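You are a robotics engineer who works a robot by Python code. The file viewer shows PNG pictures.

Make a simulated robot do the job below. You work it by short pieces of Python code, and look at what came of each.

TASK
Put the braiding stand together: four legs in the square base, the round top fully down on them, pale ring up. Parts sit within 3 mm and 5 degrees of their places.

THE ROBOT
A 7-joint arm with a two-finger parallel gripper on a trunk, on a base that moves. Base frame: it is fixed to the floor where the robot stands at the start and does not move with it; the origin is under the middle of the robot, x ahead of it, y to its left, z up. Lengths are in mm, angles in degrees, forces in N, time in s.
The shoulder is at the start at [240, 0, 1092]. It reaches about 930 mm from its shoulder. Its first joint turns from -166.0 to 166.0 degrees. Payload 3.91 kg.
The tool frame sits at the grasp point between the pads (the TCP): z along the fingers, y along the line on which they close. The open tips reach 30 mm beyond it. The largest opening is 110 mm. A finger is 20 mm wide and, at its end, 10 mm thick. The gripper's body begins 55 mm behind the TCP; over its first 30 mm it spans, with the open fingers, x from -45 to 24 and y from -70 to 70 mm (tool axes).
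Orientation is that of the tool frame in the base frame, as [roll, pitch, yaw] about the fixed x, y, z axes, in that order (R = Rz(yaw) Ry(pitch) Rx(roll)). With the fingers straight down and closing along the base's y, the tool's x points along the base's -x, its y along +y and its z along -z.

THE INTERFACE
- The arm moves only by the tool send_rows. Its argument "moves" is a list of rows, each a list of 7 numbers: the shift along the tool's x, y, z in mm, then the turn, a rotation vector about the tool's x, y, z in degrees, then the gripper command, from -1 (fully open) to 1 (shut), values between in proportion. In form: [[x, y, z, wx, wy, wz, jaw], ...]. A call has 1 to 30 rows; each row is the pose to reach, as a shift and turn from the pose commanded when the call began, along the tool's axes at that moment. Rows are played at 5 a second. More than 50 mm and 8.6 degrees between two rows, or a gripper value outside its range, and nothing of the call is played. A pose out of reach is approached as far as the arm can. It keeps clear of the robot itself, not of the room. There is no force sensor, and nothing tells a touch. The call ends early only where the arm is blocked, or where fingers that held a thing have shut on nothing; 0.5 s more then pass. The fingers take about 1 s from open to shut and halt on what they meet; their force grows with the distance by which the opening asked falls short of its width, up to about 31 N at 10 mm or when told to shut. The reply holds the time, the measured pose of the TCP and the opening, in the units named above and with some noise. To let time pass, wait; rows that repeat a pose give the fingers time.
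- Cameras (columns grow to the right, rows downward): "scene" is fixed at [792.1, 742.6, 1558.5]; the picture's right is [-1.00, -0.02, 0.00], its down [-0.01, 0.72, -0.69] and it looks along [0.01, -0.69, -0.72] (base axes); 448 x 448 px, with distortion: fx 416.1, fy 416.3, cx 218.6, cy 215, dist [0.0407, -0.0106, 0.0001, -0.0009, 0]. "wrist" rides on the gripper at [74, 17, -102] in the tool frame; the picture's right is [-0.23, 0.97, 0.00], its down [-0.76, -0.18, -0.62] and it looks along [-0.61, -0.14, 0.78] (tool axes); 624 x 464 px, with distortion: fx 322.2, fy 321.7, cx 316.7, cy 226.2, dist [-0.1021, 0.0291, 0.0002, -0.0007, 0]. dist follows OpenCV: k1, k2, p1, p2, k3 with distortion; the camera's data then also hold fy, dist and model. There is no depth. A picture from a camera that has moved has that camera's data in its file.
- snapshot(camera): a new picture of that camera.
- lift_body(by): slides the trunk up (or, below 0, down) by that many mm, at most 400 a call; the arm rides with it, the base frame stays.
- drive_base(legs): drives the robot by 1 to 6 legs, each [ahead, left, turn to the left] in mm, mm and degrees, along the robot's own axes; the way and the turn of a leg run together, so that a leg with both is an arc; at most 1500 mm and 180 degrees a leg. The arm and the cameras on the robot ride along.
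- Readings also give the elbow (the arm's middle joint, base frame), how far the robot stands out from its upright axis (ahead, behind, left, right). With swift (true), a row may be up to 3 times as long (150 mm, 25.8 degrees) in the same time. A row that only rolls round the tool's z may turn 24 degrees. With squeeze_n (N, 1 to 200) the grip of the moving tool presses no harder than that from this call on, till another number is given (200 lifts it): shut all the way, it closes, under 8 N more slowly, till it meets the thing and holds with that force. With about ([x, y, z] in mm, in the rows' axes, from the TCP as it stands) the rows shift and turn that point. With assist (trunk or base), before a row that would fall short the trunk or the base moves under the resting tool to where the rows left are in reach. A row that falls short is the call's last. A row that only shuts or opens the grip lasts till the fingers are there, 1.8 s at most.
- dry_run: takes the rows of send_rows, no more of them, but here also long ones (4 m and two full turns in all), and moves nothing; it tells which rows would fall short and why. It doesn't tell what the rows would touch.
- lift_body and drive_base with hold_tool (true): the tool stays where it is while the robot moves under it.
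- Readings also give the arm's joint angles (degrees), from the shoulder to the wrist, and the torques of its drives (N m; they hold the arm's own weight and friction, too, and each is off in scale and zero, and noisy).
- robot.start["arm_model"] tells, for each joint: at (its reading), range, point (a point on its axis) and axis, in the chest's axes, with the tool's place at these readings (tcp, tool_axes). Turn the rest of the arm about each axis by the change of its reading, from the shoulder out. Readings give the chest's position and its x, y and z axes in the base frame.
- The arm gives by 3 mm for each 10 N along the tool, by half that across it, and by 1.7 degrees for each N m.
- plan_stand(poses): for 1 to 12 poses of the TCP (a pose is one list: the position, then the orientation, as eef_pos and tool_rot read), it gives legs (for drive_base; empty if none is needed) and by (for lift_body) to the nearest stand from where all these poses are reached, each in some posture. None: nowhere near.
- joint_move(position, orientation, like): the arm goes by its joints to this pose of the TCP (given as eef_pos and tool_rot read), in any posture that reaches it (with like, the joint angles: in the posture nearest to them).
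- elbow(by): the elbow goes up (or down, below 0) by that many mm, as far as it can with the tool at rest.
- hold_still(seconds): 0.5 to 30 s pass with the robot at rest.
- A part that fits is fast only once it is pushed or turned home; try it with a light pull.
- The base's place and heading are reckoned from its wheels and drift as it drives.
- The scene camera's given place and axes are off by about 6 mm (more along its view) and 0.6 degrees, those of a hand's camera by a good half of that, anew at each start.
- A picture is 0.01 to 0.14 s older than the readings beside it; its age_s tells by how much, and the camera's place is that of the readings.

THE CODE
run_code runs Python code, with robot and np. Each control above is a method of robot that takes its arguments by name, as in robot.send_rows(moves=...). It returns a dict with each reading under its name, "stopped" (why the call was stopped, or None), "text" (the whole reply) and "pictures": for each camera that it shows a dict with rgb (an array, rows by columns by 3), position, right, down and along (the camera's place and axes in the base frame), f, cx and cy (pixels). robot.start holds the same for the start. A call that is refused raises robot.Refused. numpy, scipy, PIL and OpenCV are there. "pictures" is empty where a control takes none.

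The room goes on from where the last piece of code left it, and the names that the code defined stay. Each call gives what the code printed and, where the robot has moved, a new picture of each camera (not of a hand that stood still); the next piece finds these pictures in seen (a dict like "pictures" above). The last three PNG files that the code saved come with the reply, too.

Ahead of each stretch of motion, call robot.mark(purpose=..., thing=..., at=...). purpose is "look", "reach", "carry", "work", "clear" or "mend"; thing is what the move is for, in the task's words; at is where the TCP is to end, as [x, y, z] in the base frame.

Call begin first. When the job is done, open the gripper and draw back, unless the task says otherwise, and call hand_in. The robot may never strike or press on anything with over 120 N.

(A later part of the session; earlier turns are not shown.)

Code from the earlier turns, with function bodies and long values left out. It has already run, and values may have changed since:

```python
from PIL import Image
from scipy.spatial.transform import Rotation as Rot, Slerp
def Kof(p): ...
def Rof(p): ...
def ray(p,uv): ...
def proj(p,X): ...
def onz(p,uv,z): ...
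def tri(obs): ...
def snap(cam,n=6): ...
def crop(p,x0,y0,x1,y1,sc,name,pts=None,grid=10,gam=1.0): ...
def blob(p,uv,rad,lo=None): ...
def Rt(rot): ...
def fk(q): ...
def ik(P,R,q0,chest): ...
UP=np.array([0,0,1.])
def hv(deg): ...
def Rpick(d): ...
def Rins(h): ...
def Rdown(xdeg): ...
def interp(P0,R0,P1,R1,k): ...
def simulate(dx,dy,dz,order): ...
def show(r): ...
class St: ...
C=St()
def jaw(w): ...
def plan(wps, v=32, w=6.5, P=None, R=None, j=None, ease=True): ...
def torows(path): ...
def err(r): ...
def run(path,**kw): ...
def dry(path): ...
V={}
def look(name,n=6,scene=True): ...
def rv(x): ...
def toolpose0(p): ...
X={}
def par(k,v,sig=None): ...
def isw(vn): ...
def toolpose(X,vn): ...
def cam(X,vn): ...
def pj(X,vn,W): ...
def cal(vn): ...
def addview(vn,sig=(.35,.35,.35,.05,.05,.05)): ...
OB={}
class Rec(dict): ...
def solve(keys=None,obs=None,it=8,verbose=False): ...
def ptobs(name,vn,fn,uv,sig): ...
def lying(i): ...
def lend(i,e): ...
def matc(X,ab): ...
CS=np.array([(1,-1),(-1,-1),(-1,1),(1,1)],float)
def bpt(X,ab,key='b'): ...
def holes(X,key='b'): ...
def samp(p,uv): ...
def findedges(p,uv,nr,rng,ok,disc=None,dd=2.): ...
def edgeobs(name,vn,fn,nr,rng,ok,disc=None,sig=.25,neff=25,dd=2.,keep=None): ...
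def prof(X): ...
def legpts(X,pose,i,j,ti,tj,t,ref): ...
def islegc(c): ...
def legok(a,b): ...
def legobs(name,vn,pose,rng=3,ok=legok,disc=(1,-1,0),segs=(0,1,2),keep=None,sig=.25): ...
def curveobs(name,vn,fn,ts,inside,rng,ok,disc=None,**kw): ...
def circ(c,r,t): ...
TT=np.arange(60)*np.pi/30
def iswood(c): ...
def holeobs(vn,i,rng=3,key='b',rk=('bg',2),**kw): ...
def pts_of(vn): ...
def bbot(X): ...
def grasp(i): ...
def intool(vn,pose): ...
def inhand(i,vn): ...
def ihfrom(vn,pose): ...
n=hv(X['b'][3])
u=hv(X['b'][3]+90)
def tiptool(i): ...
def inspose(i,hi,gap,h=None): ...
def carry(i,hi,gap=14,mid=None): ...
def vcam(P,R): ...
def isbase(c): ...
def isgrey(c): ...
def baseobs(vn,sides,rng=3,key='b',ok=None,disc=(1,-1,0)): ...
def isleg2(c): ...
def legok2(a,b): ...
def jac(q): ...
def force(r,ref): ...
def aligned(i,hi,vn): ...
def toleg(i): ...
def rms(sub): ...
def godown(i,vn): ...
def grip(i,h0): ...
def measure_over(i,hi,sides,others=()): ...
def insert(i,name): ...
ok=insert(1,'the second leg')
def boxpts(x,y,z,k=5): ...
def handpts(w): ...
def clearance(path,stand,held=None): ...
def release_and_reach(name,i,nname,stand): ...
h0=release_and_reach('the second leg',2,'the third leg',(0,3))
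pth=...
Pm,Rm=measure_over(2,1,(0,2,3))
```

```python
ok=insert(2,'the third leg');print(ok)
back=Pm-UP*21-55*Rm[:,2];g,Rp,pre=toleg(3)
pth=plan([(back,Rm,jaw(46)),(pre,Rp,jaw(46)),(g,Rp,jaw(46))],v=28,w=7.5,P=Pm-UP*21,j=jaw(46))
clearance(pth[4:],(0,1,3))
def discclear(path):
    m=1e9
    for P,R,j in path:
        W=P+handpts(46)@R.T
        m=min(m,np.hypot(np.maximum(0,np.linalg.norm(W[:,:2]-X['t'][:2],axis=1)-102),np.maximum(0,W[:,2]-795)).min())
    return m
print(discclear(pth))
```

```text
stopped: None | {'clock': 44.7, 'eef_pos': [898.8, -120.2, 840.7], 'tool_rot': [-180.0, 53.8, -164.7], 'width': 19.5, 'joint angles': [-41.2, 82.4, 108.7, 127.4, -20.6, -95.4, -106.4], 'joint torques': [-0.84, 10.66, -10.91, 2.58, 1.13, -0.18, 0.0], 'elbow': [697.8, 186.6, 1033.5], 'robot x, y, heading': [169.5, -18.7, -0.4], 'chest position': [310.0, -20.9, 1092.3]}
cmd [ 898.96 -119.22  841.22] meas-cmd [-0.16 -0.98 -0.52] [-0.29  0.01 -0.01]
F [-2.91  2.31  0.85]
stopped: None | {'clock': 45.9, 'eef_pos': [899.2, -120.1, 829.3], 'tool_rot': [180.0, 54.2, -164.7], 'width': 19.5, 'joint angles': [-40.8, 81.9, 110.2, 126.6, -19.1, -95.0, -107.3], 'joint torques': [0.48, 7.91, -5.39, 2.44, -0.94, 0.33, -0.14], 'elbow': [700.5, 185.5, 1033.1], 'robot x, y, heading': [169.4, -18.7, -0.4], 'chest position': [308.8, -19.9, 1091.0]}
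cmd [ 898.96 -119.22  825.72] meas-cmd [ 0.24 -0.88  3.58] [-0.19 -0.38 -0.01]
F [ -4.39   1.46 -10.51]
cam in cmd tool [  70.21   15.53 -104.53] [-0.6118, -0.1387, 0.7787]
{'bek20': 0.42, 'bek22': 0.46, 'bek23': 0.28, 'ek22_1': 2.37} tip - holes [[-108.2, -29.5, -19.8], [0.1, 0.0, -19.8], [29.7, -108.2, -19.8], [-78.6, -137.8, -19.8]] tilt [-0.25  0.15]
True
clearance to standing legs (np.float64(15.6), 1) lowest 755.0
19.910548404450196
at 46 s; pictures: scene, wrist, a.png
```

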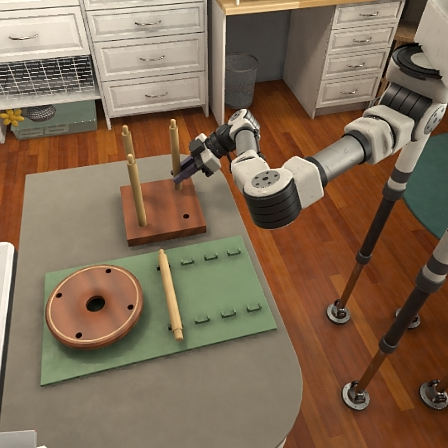

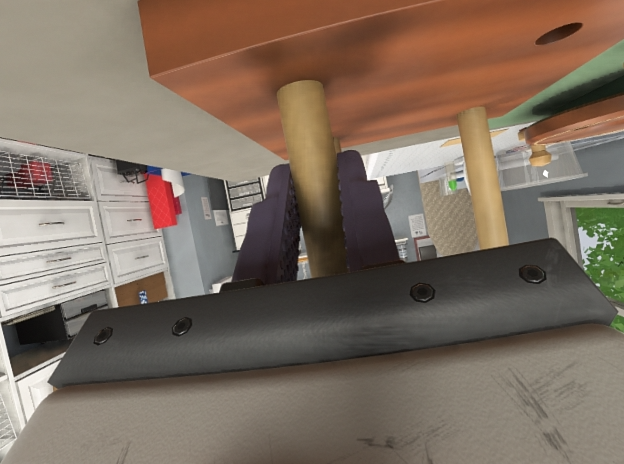

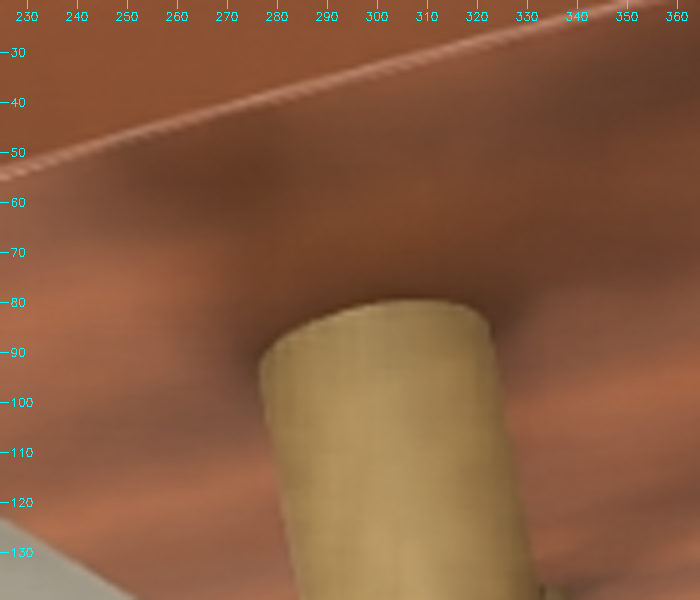

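```python
back=Pm-UP*21-65*Rm[:,2];g,Rp,pre=toleg(3);pre=g-55*Rp[:,2]+UP*35
sl=Slerp([0,1],Rot.from_matrix([Rm,Rp]))
pth=plan([(back,Rm,jaw(46)),(np.array([835,40,885.]),sl(.35).as_matrix(),jaw(46)),(pre,Rp,jaw(46))],v=28,w=7.5,P=Pm-UP*21,j=jaw(46))
rel=[(Pm-UP*21,Rm,1.),(Pm-UP*21,Rm,jaw(46))]
assert clearance(pth,(0,1,3))>9 and clearance(pth[4:],(0,1,3))>22
assert 'every row' in dry(rel+pth+[(g,Rp,0)])['text']
robot.mark(purpose='clear',thing='the third leg',at=back.tolist());run(rel)
robot.mark(purpose='reach',thing='the fourth leg',at=g.tolist());r=run(pth)
p=look('p3');addview('p3')
for it in range(2): legobs('ep33','p3',lying(3),rng=5 if it==0 else 3);solve()
crop(p,0,0,624,330,2,'a.png',pj(X,'p3',holes(X,'t')),grid=40)
if not r['stopped']:
    h0=godown(3,'p3')
    if abs(h0[:3]).max()<2: grip(3,h0);pth=carry(3,2,gap=12,mid=(860,160));clearance(pth,(0,1,3),3);dry(pth)
```

```text
clearance to standing legs (np.float64(11.5), 0) lowest 813.2
clearance to standing legs (np.float64(30.0), 0) lowest 834.5
every row is in reach
stopped: None | {'clock': 46.8, 'eef_pos': [898.4, -119.8, 830.0], 'tool_rot': [179.7, 53.8, -164.9], 'width': 45.3, 'joint angles': [-40.9, 81.9, 110.0, 126.6, -19.7, -95.0, -107.1], 'joint torques': [0.15, 10.38, -11.14, 2.65, 0.88, -0.25, 0.07], 'elbow': [700.9, 186.0, 1029.4], 'robot x, y, heading': [169.5, -18.7, -0.4], 'chest position': [309.7, -19.5, 1092.3]}
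cmd [ 898.96 -119.22  830.22] meas-cmd [-0.56 -0.58 -0.22] [-0.12  0.05  0.03]
stopped: None | {'clock': 51.5, 'eef_pos': [900.7, 229.2, 864.3], 'tool_rot': [-179.8, -36.3, 105.6], 'width': 45.3, 'joint angles': [-55.2, 107.1, 117.0, 93.9, -83.1, -90.8, 38.3], 'joint torques': [-0.36, 14.79, -9.85, -2.32, 0.56, -0.37, -0.03], 'elbow': [636.1, 248.4, 1183.3], 'robot x, y, heading': [169.5, -18.7, -0.4], 'chest position': [310.6, -20.1, 1092.6]}
cmd [900.29 230.04 864.61] meas-cmd [ 0.41 -0.84 -0.31] [0.25 0.24 0.04]
cam in cmd tool [  72.7    16.61 -102.05] [-0.604, -0.1442, 0.7839]
stopped: None | {'clock': 53.2, 'eef_pos': [890.9, 261.5, 785.7], 'tool_rot': [180.0, -36.1, 105.7], 'width': 45.3, 'joint angles': [-55.9, 100.1, 122.7, 90.2, -76.4, -85.2, 37.9], 'joint torques': [-0.33, 15.2, -9.64, -1.2, 0.39, -0.39, -0.04], 'elbow': [636.8, 260.0, 1136.1], 'robot x, y, heading': [169.5, -18.7, -0.4], 'chest position': [310.6, -20.0, 1092.2]}
cmd [891.57 261.97 785.86] meas-cmd [-0.67 -0.47 -0.16] [0.1  0.03 0.02]
cam in cmd tool [  73.62   17.45 -102.19] [-0.6039, -0.1418, 0.7844]
in hand before [ 0.36  0.06  0.5   0.02 -0.17] {'eg33_0': 0.58, 'eg33_1': 0.41}
stopped: None | {'clock': 54.1, 'eef_pos': [890.9, 261.5, 785.9], 'tool_rot': [180.0, -36.1, 105.8], 'width': 19.6, 'joint angles': [-55.9, 100.1, 122.7, 90.2, -76.4, -85.2, 37.9], 'joint torques': [-0.29, 14.7, -9.59, -1.29, 0.4, -0.46, 0.0], 'elbow': [636.8, 260.0, 1136.1], 'robot x, y, heading': [169.5, -18.7, -0.4], 'chest position': [310.6, -20.0, 1092.1]}
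cmd [891.57 261.97 785.86] meas-cmd [-0.67 -0.47  0.04] [0.1  0.03 0.12]
cam in cmd tool [  73.74   17.45 -102.35] [-0.6041, -0.1413, 0.7843]
in hand after [ 0.49  0.03  0.4  -0.01 -0.39] {'ec33_0': 0.62, 'ec33_1': 0.41}
clearance to standing legs (np.float64(49.8), 18) lowest 770.9
every row is in reach
at 54 s; pictures: scene, wrist, a.png
```

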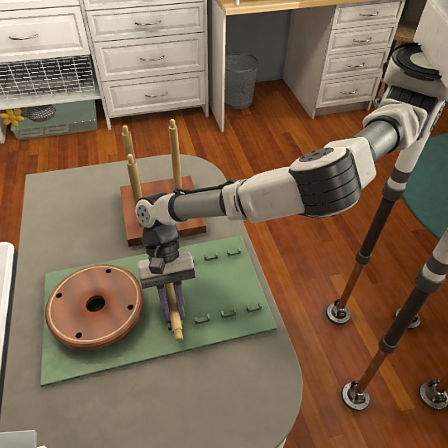

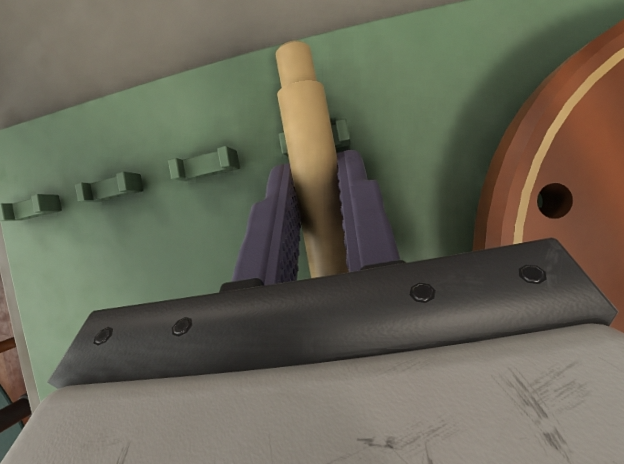

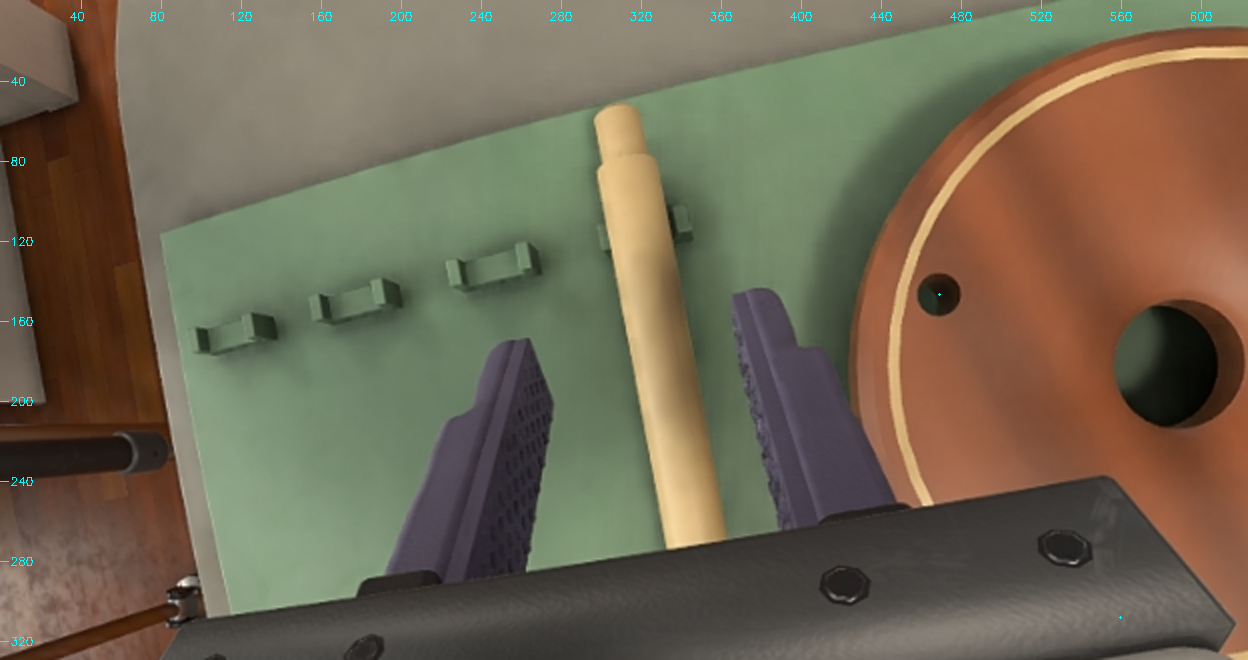

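```python
robot.mark(purpose='carry',thing='the fourth leg',at=inspose(3,2,-20.4)[0].tolist())
r=run(pth);Pm,Rm=measure_over(3,2,(0,2,3))
```

```text
stopped: None | {'clock': 58.6, 'eef_pos': [871.1, -12.9, 860.9], 'tool_rot': [179.7, 53.7, -165.0], 'width': 19.6, 'joint angles': [-63.9, 81.8, 107.9, 138.4, -17.5, -88.3, -95.4], 'joint torques': [-0.8, 10.31, -10.24, 3.17, 0.97, -0.06, 0.1], 'elbow': [596.5, 283.3, 1029.4], 'robot x, y, heading': [169.5, -18.7, -0.4], 'chest position': [310.3, -19.3, 1089.9]}
cmd [869.88 -12.06 862.37] meas-cmd [ 1.22 -0.84 -1.47] [ 0.19 -0.04 -0.07]
cam in cmd tool [  74.46   16.85 -101.26] [-0.606, -0.143, 0.7825]
[[59, 77, 60], 60, [42], [0, 19, 7], [63, 57, 100]] {'bea30': 0.38, 'bea32': 0.41, 'bea33': 0.16, 'hb3a32': 1.01, 'ea33_1': 1.01, 'esa33_1': 1.74, 'esa33_2': 1.2, 'besa30': 0.34, 'besa31': 0.45, 'besa33': 0.27}
base moved [-0.05 -0.36 -0.01 -0.05] ih [ 0.89  0.03  0.34 -0.01 -0.1 ] v [ 0.11 -0.08  0.87  0.03 -0.02  0.01]
tip-hole [ 1.1  -0.25 11.77] tilt [ 0.27 -0.09]
at 59 s; pictures: scene, wrist, a.png
```

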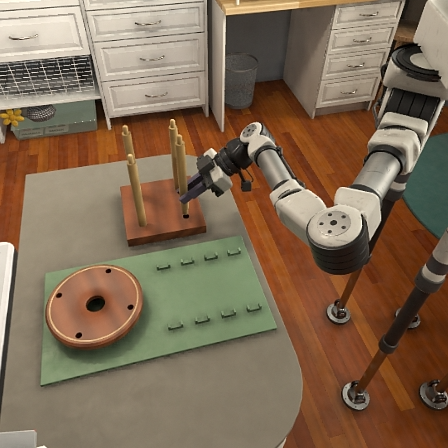

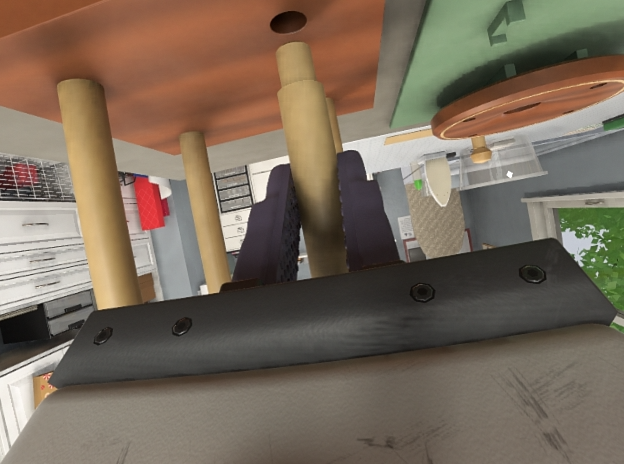

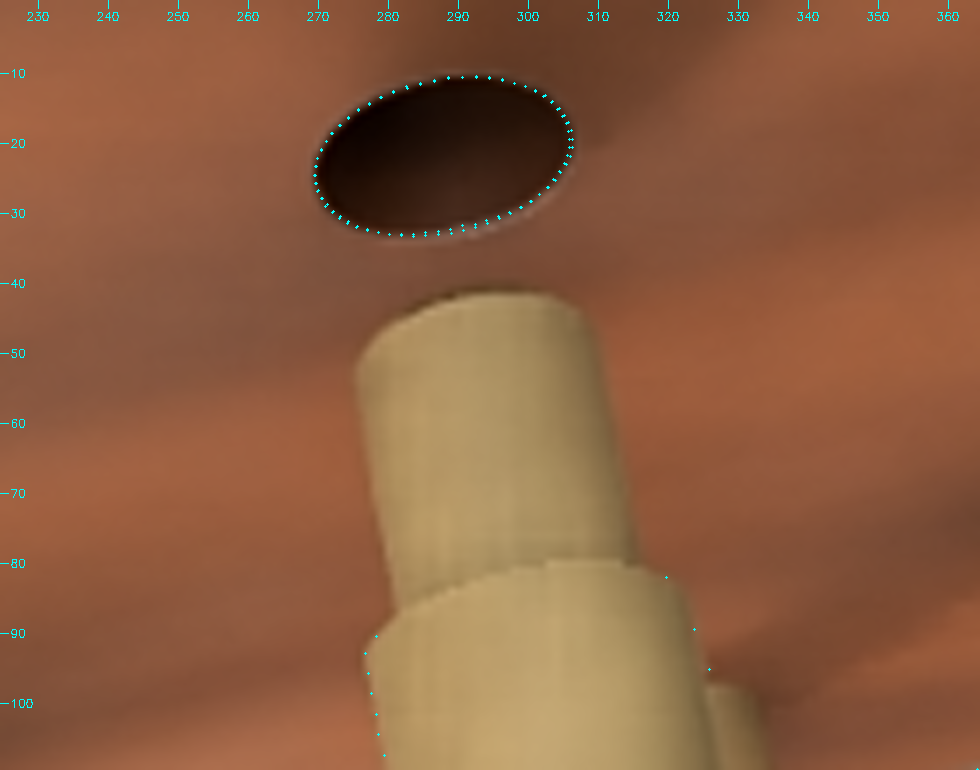

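```python
ok=insert(3,'the fourth leg');print(ok)
a=np.vstack([crop(V['a3'],420,30,624,150,6,None,gam=.7),crop(V['a1'],420,10,624,130,6,None,gam=.7)]);Image.fromarray(a).save('b.png')
crop(V['p3'],410,0,624,260,5,'c.png',gam=.7)
```

```text
stopped: None | {'clock': 60.0, 'eef_pos': [868.9, -12.2, 840.0], 'tool_rot': [179.7, 53.6, -165.1], 'width': 19.6, 'joint angles': [-64.0, 80.4, 111.6, 137.1, -13.9, -87.2, -96.6], 'joint torques': [0.14, 9.73, -10.03, 3.43, 1.1, -0.32, 0.0], 'elbow': [593.2, 282.8, 1018.1], 'robot x, y, heading': [169.5, -18.7, -0.4], 'chest position': [311.1, -20.3, 1091.5]}
cmd [868.53 -11.73 840.56] meas-cmd [ 0.37 -0.47 -0.56] [ 0.22  0.24 -0.17]
F [ 0.32 -1.51 -0.72]
stopped: None | {'clock': 61.1, 'eef_pos': [867.7, -11.7, 830.7], 'tool_rot': [179.9, 54.2, -164.9], 'width': 19.6, 'joint angles': [-63.7, 80.0, 113.5, 136.4, -11.6, -86.6, -97.8], 'joint torques': [0.05, 6.55, -2.51, 1.48, -1.25, 0.27, -0.04], 'elbow': [595.7, 280.9, 1016.3], 'robot x, y, heading': [169.4, -18.7, -0.4], 'chest position': [309.8, -20.2, 1093.0]}
cmd [868.53 -11.73 825.06] meas-cmd [-0.83  0.03  5.64] [ 0.27 -0.37 -0.13]
F [ -0.06  -1.14 -18.06]
cam in cmd tool [  70.01   17.19 -104.34] [-0.612, -0.1427, 0.7779]
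{'bek30': 0.41, 'bek32': 0.3, 'bek33': 0.22, 'ek33_1': 2.13} tip - holes [[-138.2, 79.2, -19.8], [-29.9, 108.6, -19.8], [-0.4, 0.4, -19.8], [-108.7, -29.1, -19.8]] tilt [-0.3  -0.12]
True
at 61 s; pictures: scene, wrist, a.png, b.png, c.png
```

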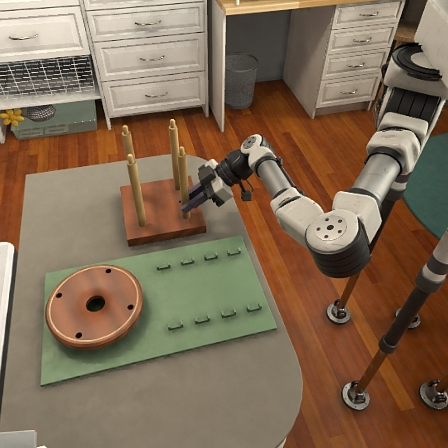

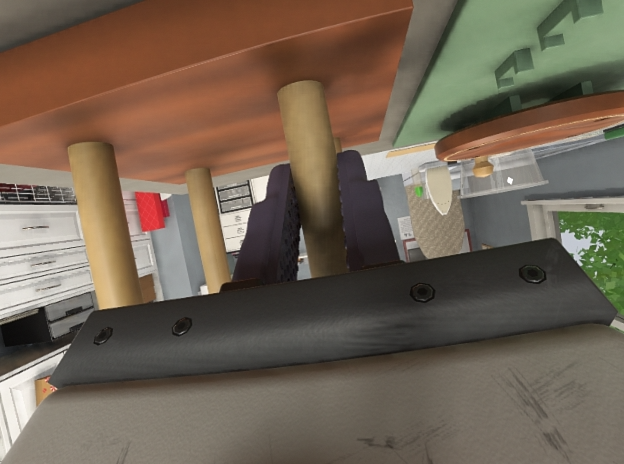

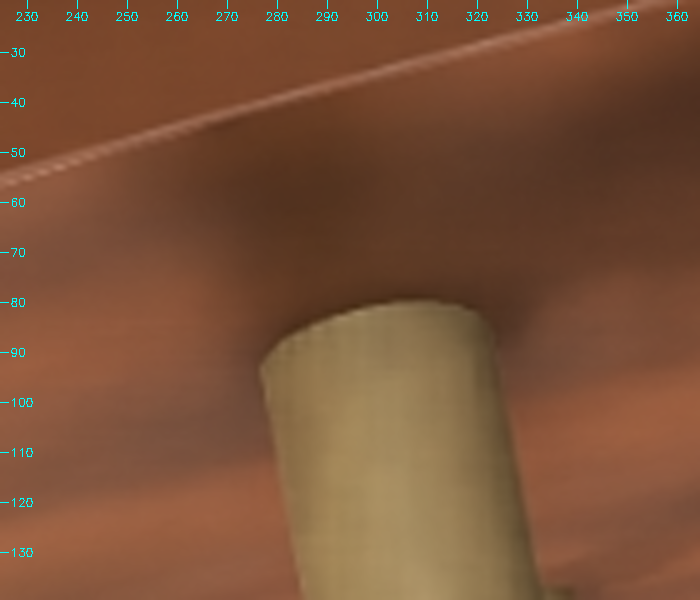

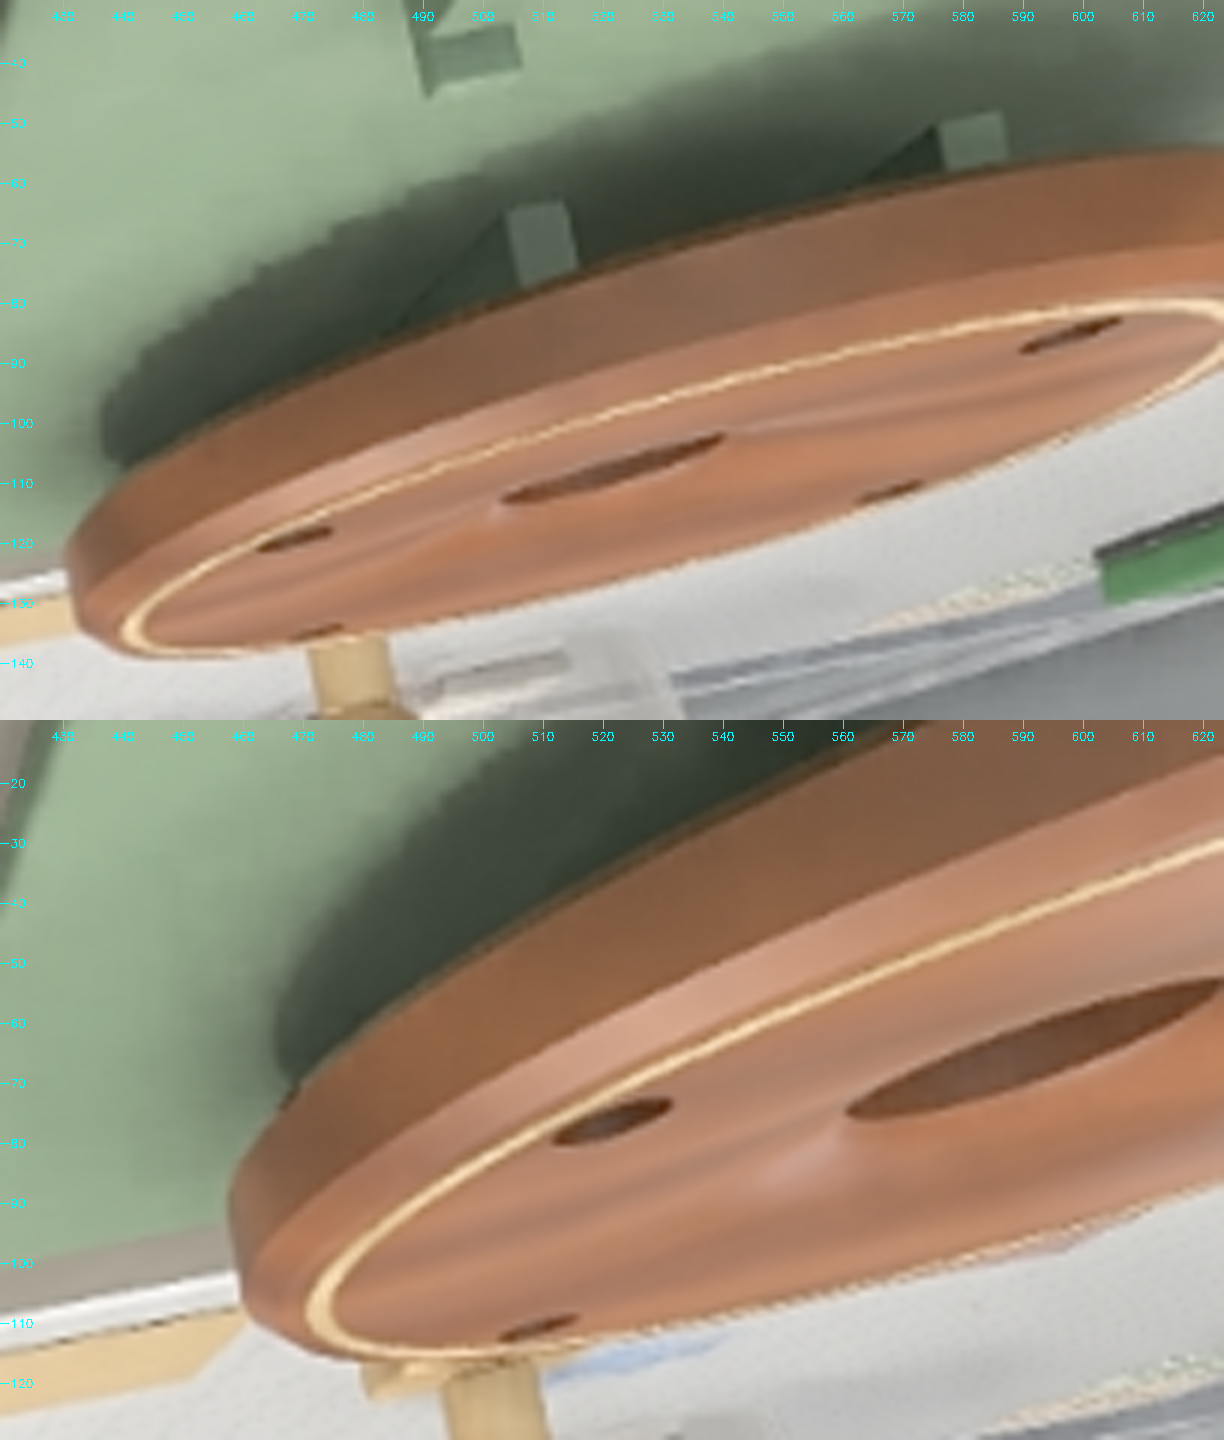

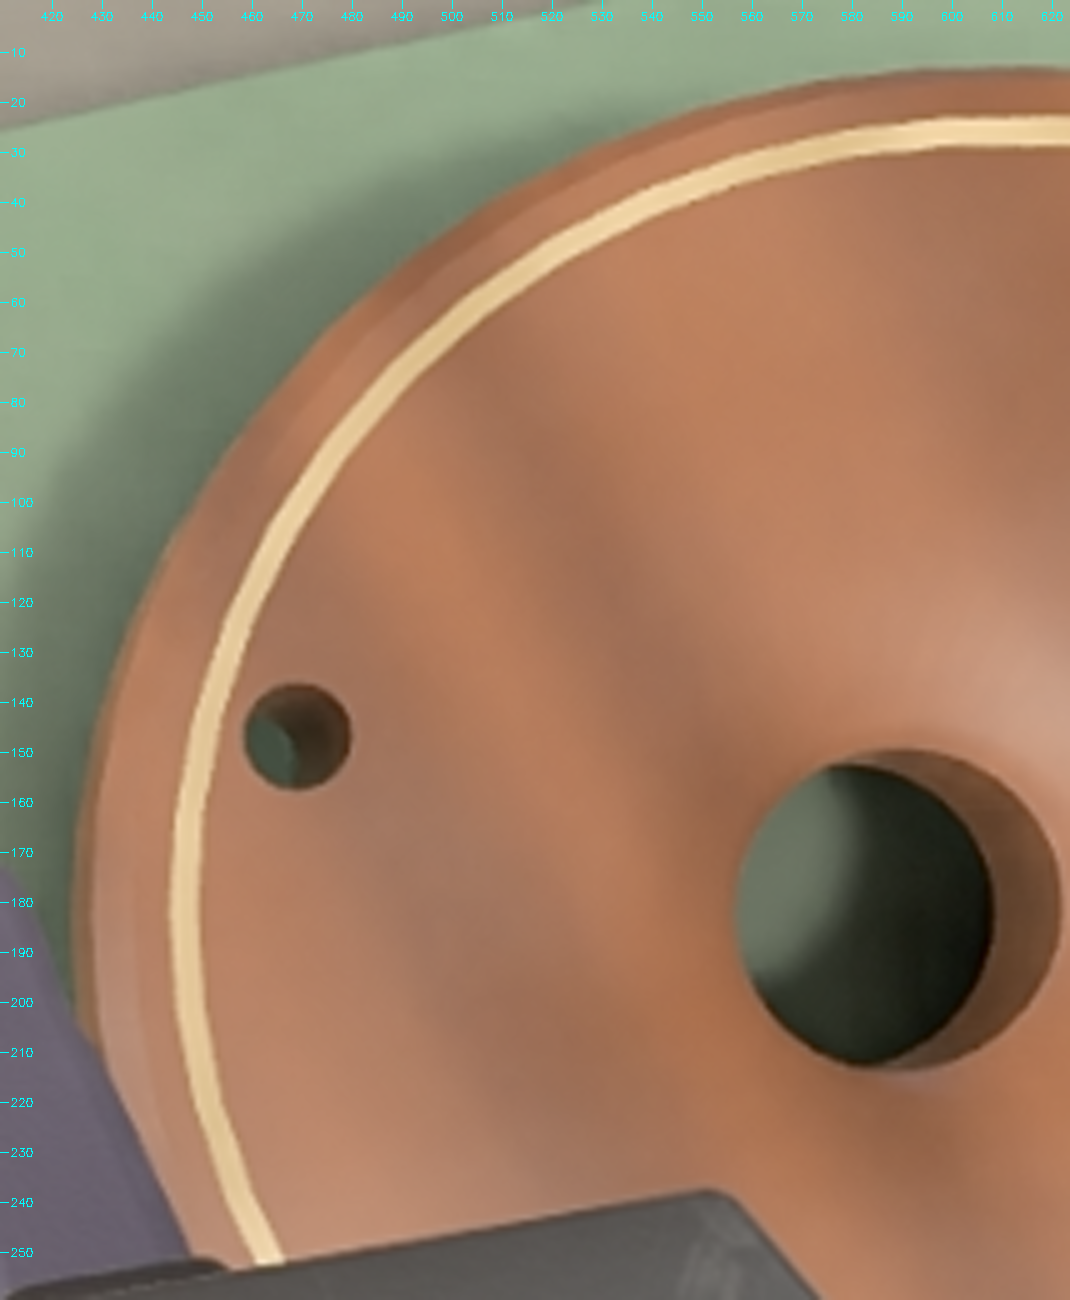

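```python
# disc geometry: hole r, ring inner, ring outer, centre-hole r, its top dz, its bottom dz, outer R, rim top dz, rim bottom dz
par('dg',[6.4,89.5,92.8,19.5,-4,-21,102,-4,-20],[1,3,3,3,3,4,4,3,4])
def lyingdisc(X): return X['t'][:3],rv([0,0,X['t'][3]])
def dpts(X,pose,L): o,R=pose(X);return o+np.reshape(L,(-1,3))@R.T
def dhole(X,i): return np.r_[CS[i]*X['bg'][0],0]
T2=np.arange(240)*np.pi/120
def isring(c): return c[0]>140 and c[1]>.72*c[0] and c[2]<.75*c[0]
def isdisc(c): return c[0]>55 and c[1]<.76*c[0] and c[2]<.7*c[0]
def discobs(vn,pose,rng=2.5,hs=range(4),ring=True,ch=True,hok=None):
    out=[]
    for i in hs:
        out.append(curveobs('dh%s_%d'%(vn,i),vn,lambda X,t,i=i:dpts(X,pose,circ(dhole(X,i),X['dg'][0],t)),TT,dpts(X,pose,dhole(X,i))[0],rng,hok or (lambda a,b:a[0]<.7*b[0] and isdisc(b) and a[2]<=a[1]),(-1,0,0),neff=10))
    c=pose(X)[0]
    if ring:
        out.append(curveobs('dri'+vn,vn,lambda X,t:dpts(X,pose,circ(0,X['dg'][1],t)),T2,c,rng,lambda a,b:isdisc(a) and isring(b),(0,-1,0),neff=12))
        out.append(curveobs('dro'+vn,vn,lambda X,t:dpts(X,pose,circ(0,X['dg'][2],t)),T2,c,rng,lambda a,b:isdisc(b) and isring(a),(0,1,0),neff=12))
    return out
for it in range(3):
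    for vn in ('p1','p3','g3','g2'): print(vn,discobs(vn,lyingdisc,4 if it==0 else 2),end=' ')
    print();solve()
def circfit(name,vn,uvs,ri,zi,sig=.5):
    def f(X):
        o,R,p=cam(X,vn);q=dict(p);q['position']=o;q['right'],q['down'],q['along']=R
        W=onz(q,uvs,X['t'][2]+X['dg'][zi]);return (np.linalg.norm(W[:,:2]-X['t'][:2],axis=1)-X['dg'][ri])/sig
    OB[name]=(f,1.)
circfit('cf1','p3',[(590,149),(621.7,180),(591,213.5),(557,182),(610,155.5),(612,205)],3,4,.3)
circfit('cf2','p3',[(608,181),(600,161),(582,152),(600,204)],3,5,.3)
circfit('cf3','a1',[(560.5,74.3),(590,59),(600,68.3),(620,53)],3,4,1)
circfit('cf4','p3',[(427.7,180),(600,13.2),(560,18.5)],6,7,.4)
circfit('cf5','a1',[(550,46),(600,24.3),(510,67)],6,7,1)
circfit('cf6','a1',[(550,19),(510,42.5),(480,63)],6,8,1)
circfit('cf7','p3',[(424,180),(427,151)],6,8,.4)
solve()
for k in ('he','sc','t','dg','bg','b','b1','b2','b3','lg'):print(k,X[k],solve.sd[k])
print(rms('dh'),rms('dr'),rms('cf'))
print('rails',onz(cal('a3'),[(503.5,64),(513.5,63),(575.5,50),(586,48)],X['mat'][2])-X['t'][:3],X['mat'])
```

```text
p1 [0, 47, 0, 0, 63, 58] p3 [0, 60, 0, 0, 85, 83] g3 [0, 60, 0, 0, 29, 9] g2 [0, 0, 0, 0, 8, 0] 
p1 [0, 47, 0, 0, 60, 57] p3 [0, 60, 0, 0, 85, 83] g3 [0, 60, 0, 0, 32, 33] g2 [0, 0, 0, 0, 27, 26] 
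p1 [0, 47, 0, 0, 60, 57] p3 [0, 60, 0, 0, 85, 83] g3 [0, 60, 0, 0, 32, 33] g2 [0, 0, 0, 0, 26, 26] 
he [-0.06 -0.66 -2.54 -0.01  0.05 -0.01] [0.13 0.11 0.17 0.02 0.03 0.02]
sc [-5.31 -4.39 -1.62  0.02 -0.18  0.25] [1.14 0.72 0.93 0.05 0.06 0.05]
t [1054.99  261.41  793.96  -54.23] [0.22 0.17 0.22 0.04]
dg [  6.35  88.21  91.36  19.86  -8.72 -20.06  99.73  -4.29 -18.34] [0.02 0.08 0.08 0.13 0.23 0.38 0.2  0.28 0.38]
bg [ 56.04 100.06   8.33] [0.05 0.08 0.03]
b [952.   -47.77 774.92  15.28] [0.19 0.19 0.19 0.05]
b1 [951.94 -48.18 775.15  15.29] [0.22 0.23 0.05 0.07]
b2 [951.95 -47.86 774.87  15.29] [0.22 0.23 0.05 0.06]
b3 [951.87 -47.93 774.97  15.23] [0.21 0.23 0.05 0.05]
lg [239.1   10.48   7.99  20.13   5.96  19.72   1.82] [0.21 0.01 0.01 0.08 0.01 0.09 0.08]
{'dhp1_1': 0.46, 'dhp3_1': 0.45, 'dhg3_1': 0.37} {'drip1': 0.45, 'drop1': 0.81, 'drip3': 0.58, 'drop3': 0.57, 'drig3': 0.84, 'drog3': 0.79, 'drig2': 0.5, 'drog2': 0.57} {'cf1': 0.81, 'cf2': 0.87, 'cf3': 0.64, 'cf4': 0.37, 'cf5': 1.65, 'cf6': 1.49, 'cf7': 0.34}
rails [[-44.91 -51.94 -42.21]
 [-45.15 -40.71 -42.21]
 [-61.94  15.53 -42.21]
 [-64.14  25.45 -42.21]] [668.21 292.38 751.75  15.52 478.8  268.22]
at 61 s; pictures: none, as the robot has not moved
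```

```python
def topgrasp():
    hd=X['t'][3];Rg=Rdown(hd+180);yc=(X['dg'][6]+np.sqrt(X['dg'][3]**2-100))/2
    return X['t'][:3]-yc*Rg[:,1]-UP*1,Rg
g,Rg=topgrasp();print(g,Rg)
back=Pm-UP*21-65*Rm[:,2];sl=Slerp([0,1],Rot.from_matrix([Rm,Rg]))
pth=plan([(back,Rm,jaw(46)),(np.array([860,140,895.]),sl(.45).as_matrix(),jaw(70)),(g+UP*58,Rg,jaw(97))],v=28,w=7.5,P=Pm-UP*21,j=jaw(46))
rel=[(Pm-UP*21,Rm,1.),(Pm-UP*21,Rm,jaw(46))]
assert clearance(pth,range(4))>9 and clearance(pth[4:],range(4))>22
Rf=Rdown(X['b'][3]+90);Pf=X['b'][:3]+UP*(199.3+20-1)-58.5*Rf[:,1]
assert 'every row' in dry(rel+pth+[(g,Rg,0),(g+UP*100,Rg,0),(g+[-30,-50,245],Rg,0),(Pf+UP*45,Rf,0),(Pf,Rf,0)])['text']
robot.mark(purpose='clear',thing='the fourth leg',at=back.tolist());run(rel)
robot.mark(purpose='reach',thing='the round top',at=g.tolist());r=run(pth)
p=look('pt');addview('pt')
for it in range(2): print(discobs('pt',lyingdisc,4 if it==0 else 2));solve()
print(X['t'],X['vpt'],rms('pt'))
crop(p,0,0,624,330,2,'a.png',pts_of('pt'),grid=40)
```

```text
[1007.57  227.24  792.96] [[-0.58  0.81 -0.  ]
 [ 0.81  0.58 -0.  ]
 [ 0.   -0.   -1.  ]]
clearance to standing legs (np.float64(11.4), 0) lowest 812.3
clearance to standing legs (np.float64(15.1), 1) lowest 821.0
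Traceback (most recent call last):
  File "code29", line 9, in <module>
    assert clearance(pth,range(4))>9 and clearance(pth[4:],range(4))>22
           ^^^^^^^^^^^^^^^^^^^^^^^^^^^^^^^^^^^^^^^^^^^^^^^^^^^^^^^^^^^^
AssertionError
at 61 s; pictures: none, as the robot has not moved
```

```python
back=Pm-UP*21-72*Rm[:,2]
pth=plan([(back,Rm,jaw(46)),(np.array([840,130,895.]),sl(.4).as_matrix(),jaw(60)),(g+UP*58,Rg,jaw(97))],v=28,w=7.5,P=Pm-UP*21,j=jaw(46))
assert clearance(pth,range(4))>9 and clearance(pth[4:],range(4))>22
Rf=Rdown(X['b'][3]+90);Pf=X['b'][:3]+UP*(199.3+20-1)-58.5*Rf[:,1]
assert 'every row' in dry(rel+pth+[(g,Rg,0),(g+UP*100,Rg,0),(g+[-30,-50,245],Rg,0),(Pf+UP*45,Rf,0),(Pf,Rf,0)])['text']
robot.mark(purpose='clear',thing='the fourth leg',at=back.tolist());run(rel)
robot.mark(purpose='reach',thing='the round top',at=g.tolist());r=run(pth)
p=look('pt');addview('pt')
for it in range(2): print(discobs('pt',lyingdisc,4 if it==0 else 2));solve()
print(X['t'],X['vpt'],rms('pt'))
crop(p,0,0,624,330,2,'a.png',pts_of('pt'),grid=40)
crop(V['spt'],105,105,220,255,7,'b.png',pj(X,'spt',holes(X)+UP*219))
```

```text
clearance to standing legs (np.float64(10.9), 0) lowest 812.8
clearance to standing legs (np.float64(23.0), 1) lowest 821.0
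would fall short: row 5, 6, 7, 8 (row 5: joint 4 at its end (1 is at the shoulder); short by 4.0 mm and 0.0 degrees; another posture of the arm reaches the last pose; with assist the robot looks for a place from which the rows are in reach)
Traceback (most recent call last):
  File "code30", line 6, in <module>
    assert 'every row' in dry(rel+pth+[(g,Rg,0),(g+UP*100,Rg,0),(g+[-30,-50,245],Rg,0),(Pf+UP*45,Rf,0),(Pf,Rf,0)])['text']
           ^^^^^^^^^^^^^^^^^^^^^^^^^^^^^^^^^^^^^^^^^^^^^^^^^^^^^^^^^^^^^^^^^^^^^^^^^^^^^^^^^^^^^^^^^^^^^^^^^^^^^^^^^^^^^^^
AssertionError
at 61 s; pictures: scene, wrist
```

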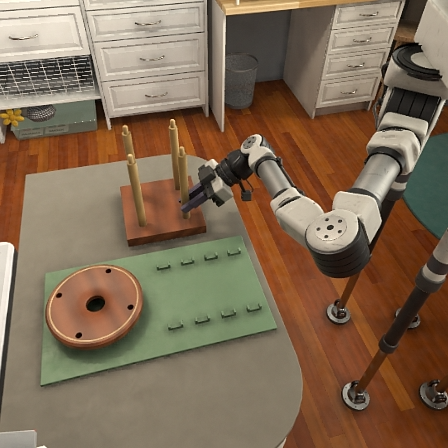

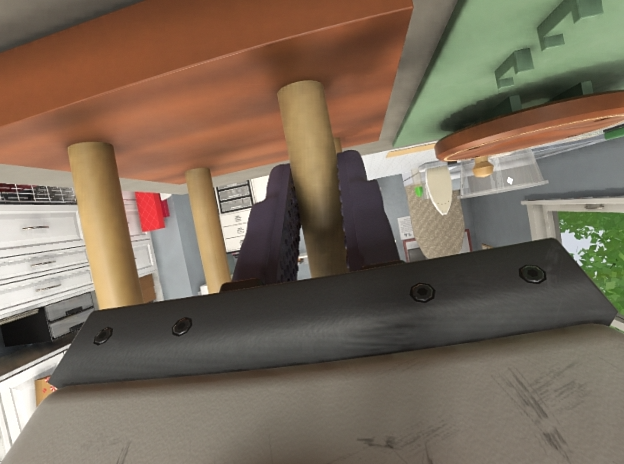

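```python
Rb=Rot.from_rotvec(u*np.radians(18)).as_matrix()@Rm;print(Rb[:,2])
back=Pm-UP*21-50*n+UP*12;sl=Slerp([0,1],Rot.from_matrix([Rb,Rg]))
pth=plan([(back,Rb,jaw(46)),(np.array([850,130,875.]),sl(.45).as_matrix(),jaw(62)),(g+UP*58,Rg,jaw(97))],v=28,w=7.5,P=Pm-UP*21,j=jaw(46))
assert clearance(pth,range(4))>9 and clearance(pth[4:],range(4))>22
Rf=Rdown(X['b'][3]+90);Pf=X['b'][:3]+UP*(199.3+20-1)-58.5*Rf[:,1]
assert 'every row' in dry(rel+pth+[(g,Rg,0),(g+UP*100,Rg,0),(g+[-30,-50,245],Rg,0),(Pf+UP*45,Rf,0),(Pf,Rf,0)])['text']
robot.mark(purpose='clear',thing='the fourth leg',at=back.tolist());run(rel)
robot.mark(purpose='reach',thing='the round top',at=g.tolist());r=run(pth)
p=look('pt');addview('pt')
for it in range(2): print(discobs('pt',lyingdisc,4 if it==0 else 2));solve()
print(X['t'],X['vpt'],rms('pt'))
crop(p,0,0,624,330,2,'a.png',pts_of('pt'),grid=40)
crop(V['spt'],105,105,220,255,7,'b.png',pj(X,'spt',holes(X)+UP*219))
```

```text
[ 0.56  0.15 -0.81]
clearance to standing legs (np.float64(11.2), 0) lowest 804.8
clearance to standing legs (np.float64(20.7), 1) lowest 820.4
Traceback (most recent call last):
  File "code31", line 5, in <module>
    assert clearance(pth,range(4))>9 and clearance(pth[4:],range(4))>22
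           ^^^^^^^^^^^^^^^^^^^^^^^^^^^^^^^^^^^^^^^^^^^^^^^^^^^^^^^^^^^^
AssertionError
at 61 s; pictures: none, as the robot has not moved
```

```python
Rf=Rdown(X['b'][3]+90);Pf=X['b'][:3]+UP*(199.3+20-1)-58.5*Rf[:,1]
assert 'every row' in dry(rel+pth+[(g,Rg,0),(g+UP*100,Rg,0),(g+[-30,-50,245],Rg,0),(Pf+UP*45,Rf,0),(Pf,Rf,0)])['text']
robot.mark(purpose='clear',thing='the fourth leg',at=back.tolist());run(rel)
robot.mark(purpose='reach',thing='the round top',at=g.tolist());r=run(pth)
p=look('pt');addview('pt')
for it in range(2): print(discobs('pt',lyingdisc,4 if it==0 else 2));solve()
print(X['t'],X['vpt'],rms('pt'))
crop(p,0,0,624,330,2,'a.png',pts_of('pt'),grid=40)
crop(V['spt'],105,105,220,255,7,'b.png',pj(X,'spt',holes(X)+UP*219))
```

```text
every row is in reach
stopped: None | {'clock': 62.1, 'eef_pos': [868.1, -12.3, 829.0], 'tool_rot': [-179.4, 53.7, -164.3], 'width': 45.4, 'joint angles': [-64.0, 79.9, 113.2, 136.4, -12.2, -86.2, -97.7], 'joint torques': [-0.23, 9.79, -10.41, 3.95, 0.93, -0.16, 0.01], 'elbow': [591.5, 279.8, 1016.9], 'robot x, y, heading': [169.4, -18.7, -0.4], 'chest position': [310.0, -20.3, 1092.8]}
cmd [868.53 -11.73 829.56] meas-cmd [-0.43 -0.57 -0.56] [-0.27  0.01 -0.1 ]
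stopped: None | {'clock': 66.2, 'eef_pos': [1007.6, 227.1, 850.6], 'tool_rot': [-180.0, -0.1, 125.8], 'width': 97.5, 'joint angles': [-54.1, 91.5, 98.5, 64.0, -95.0, -83.1, 44.7], 'joint torques': [-0.9, 17.1, -10.52, -0.08, 0.16, 0.03, -0.06], 'elbow': [647.8, 248.9, 1096.8], 'robot x, y, heading': [169.4, -18.7, -0.4], 'chest position': [310.1, -20.3, 1092.6]}
cmd [1007.57  227.24  850.96] meas-cmd [ 0.03 -0.14 -0.36] [0.08 0.06 0.03]
cam in cmd tool [  73.09   17.2  -100.84] [-0.6062, -0.1419, 0.7825]
[59, 60, 0, 37, 154, 153]
[60, 60, 0, 35, 155, 153]
[1055.05  261.38  793.84  -54.27] [ 0.1   0.02  0.49 -0.01 -0.03  0.05] {'dhpt_0': 0.78, 'dhpt_1': 0.62, 'dhpt_3': 0.84, 'dript': 0.86, 'dropt': 0.75}
at 66 s; pictures: scene, wrist, a.png, b.png
```

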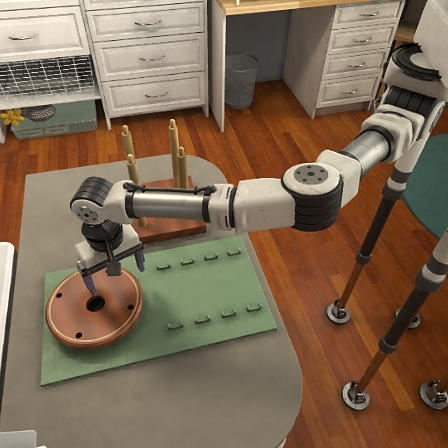

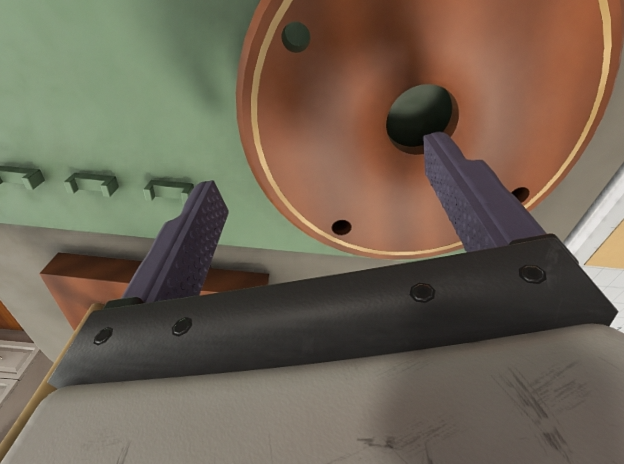

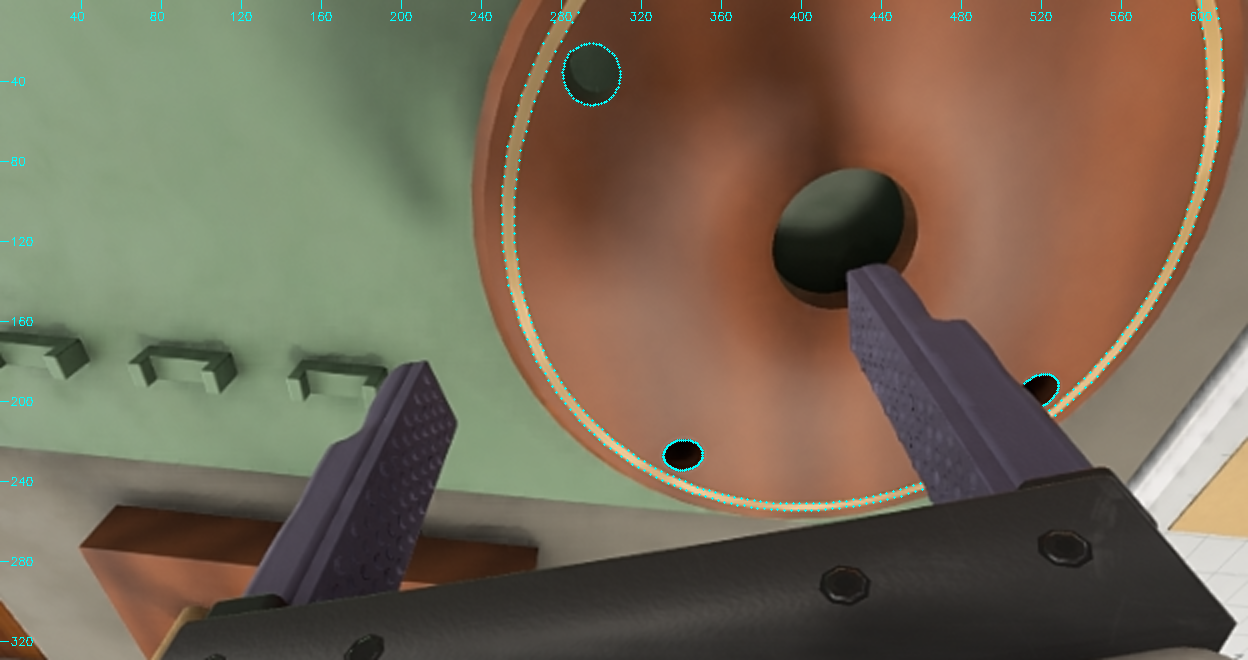

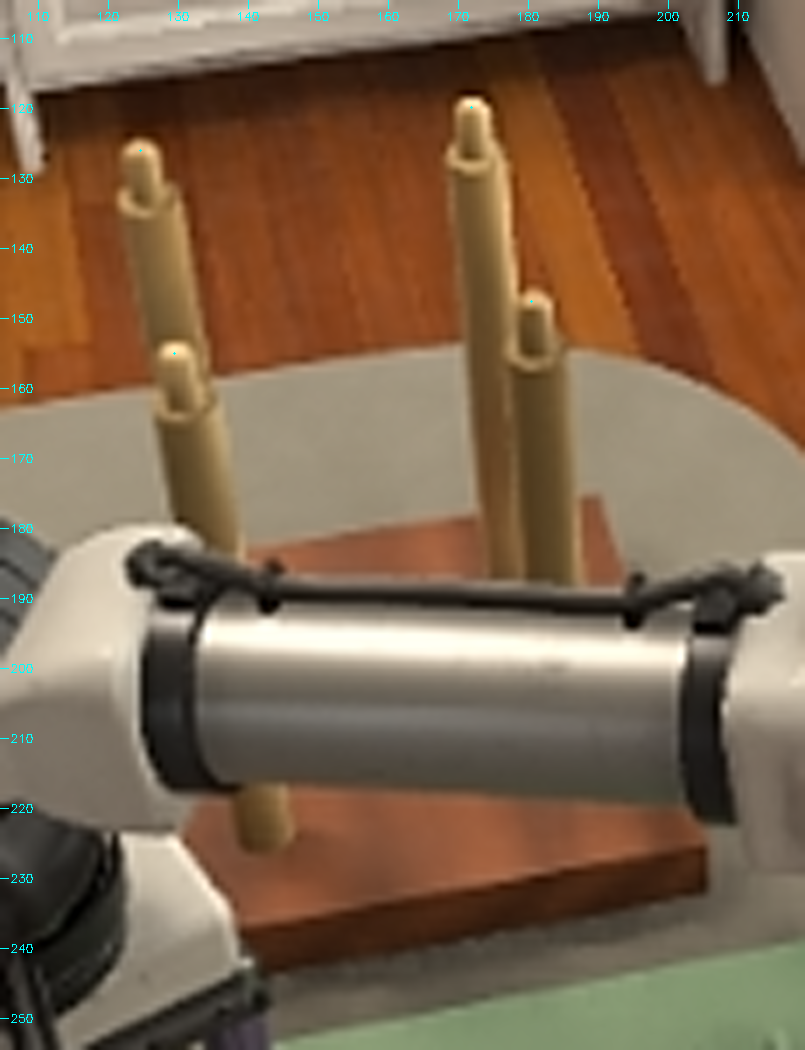

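```python
g,Rg=topgrasp()
r=run(plan([(g,Rg,C.j)],v=20))
def held_disc(key,vn):
    def f(X):
        P,R=toolpose(X,vn);h=X[key];return P+R@h[:3],R@rv(h[3:])@np.diag([-1.,1,-1])
    return f
def discintool(vn,pose):
    P,R=toolpose(X,vn);o,Q=pose(X);return np.r_[R.T@(o-P),Rot.from_matrix(R.T@Q@np.diag([-1.,1,-1])).as_rotvec(degrees=True)]
p=look('gt',scene=False);addview('gt')
for it in range(2): print(discobs('gt',lyingdisc,4 if it==0 else 2));solve()
h0=discintool('gt',lyingdisc);print(h0,rms('gt'))
if not r['stopped'] and abs(h0[0])<2 and abs(h0[2]+1)<2.5:
    r=run([(C.P,C.R,1.)]);p=look('ct');addview('ct');par('dct',h0,[1.5,1.5,.5,.3,.3,1.5])
    for it in range(3): print(discobs('ct',held_disc('dct','ct'),4 if it==0 else 2));solve(['dct'],[o for o in OB if 'ct' in o])
    print(X['dct'],solve.sd['dct'],rms('ct'))
```

```text
stopped: None | {'clock': 67.7, 'eef_pos': [1008.1, 227.0, 793.5], 'tool_rot': [-180.0, -0.1, 125.8], 'width': 97.5, 'joint angles': [-53.1, 87.1, 101.3, 61.9, -92.7, -78.7, 45.3], 'joint torques': [-0.51, 16.79, -10.03, 0.05, 0.14, 0.06, -0.06], 'elbow': [655.6, 245.6, 1066.2], 'robot x, y, heading': [169.5, -18.7, -0.4], 'chest position': [310.0, -20.3, 1093.0]}
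cmd [1007.6   227.24  792.84] meas-cmd [ 0.5  -0.24  0.66] [0.08 0.06 0.07]
cam in cmd tool [  72.04   17.09 -102.46] [-0.6054, -0.1398, 0.7835]
[0, 60, 0, 29, 55, 52]
[0, 60, 0, 27, 54, 52]
[ 0.38 58.19 -0.84  0.08 -0.11  0.16] {'dhgt_1': 0.57, 'dhgt_3': 0.96, 'drigt': 1.12, 'drogt': 1.1}
stopped: None | {'clock': 68.8, 'eef_pos': [1008.0, 227.0, 793.2], 'tool_rot': [-180.0, -0.1, 125.8], 'width': 81.4, 'joint angles': [-53.1, 87.0, 101.3, 61.9, -92.7, -78.7, 45.4], 'joint torques': [0.18, 16.55, -10.08, -0.31, -0.02, -0.15, 0.1], 'elbow': [655.6, 245.6, 1066.2], 'robot x, y, heading': [169.5, -18.7, -0.4], 'chest position': [310.0, -20.3, 1092.9]}
cmd [1007.6   227.24  792.84] meas-cmd [ 0.4  -0.24  0.36] [0.08 0.06 0.07]
cam in cmd tool [  72.12   17.15 -102.06] [-0.6053, -0.141, 0.7834]
[0, 60, 0, 28, 52, 48]
[0, 60, 0, 32, 50, 48]
[0, 60, 0, 32, 50, 48]
[ 0.35 59.29 -1.17  0.16 -0.17  0.1 ] [0.03 0.04 0.1  0.05 0.13 0.03] {'dhct_1': 0.51, 'dhct_3': 0.66, 'drict': 1.02, 'droct': 1.26}
at 69 s; pictures: scene, wrist
```

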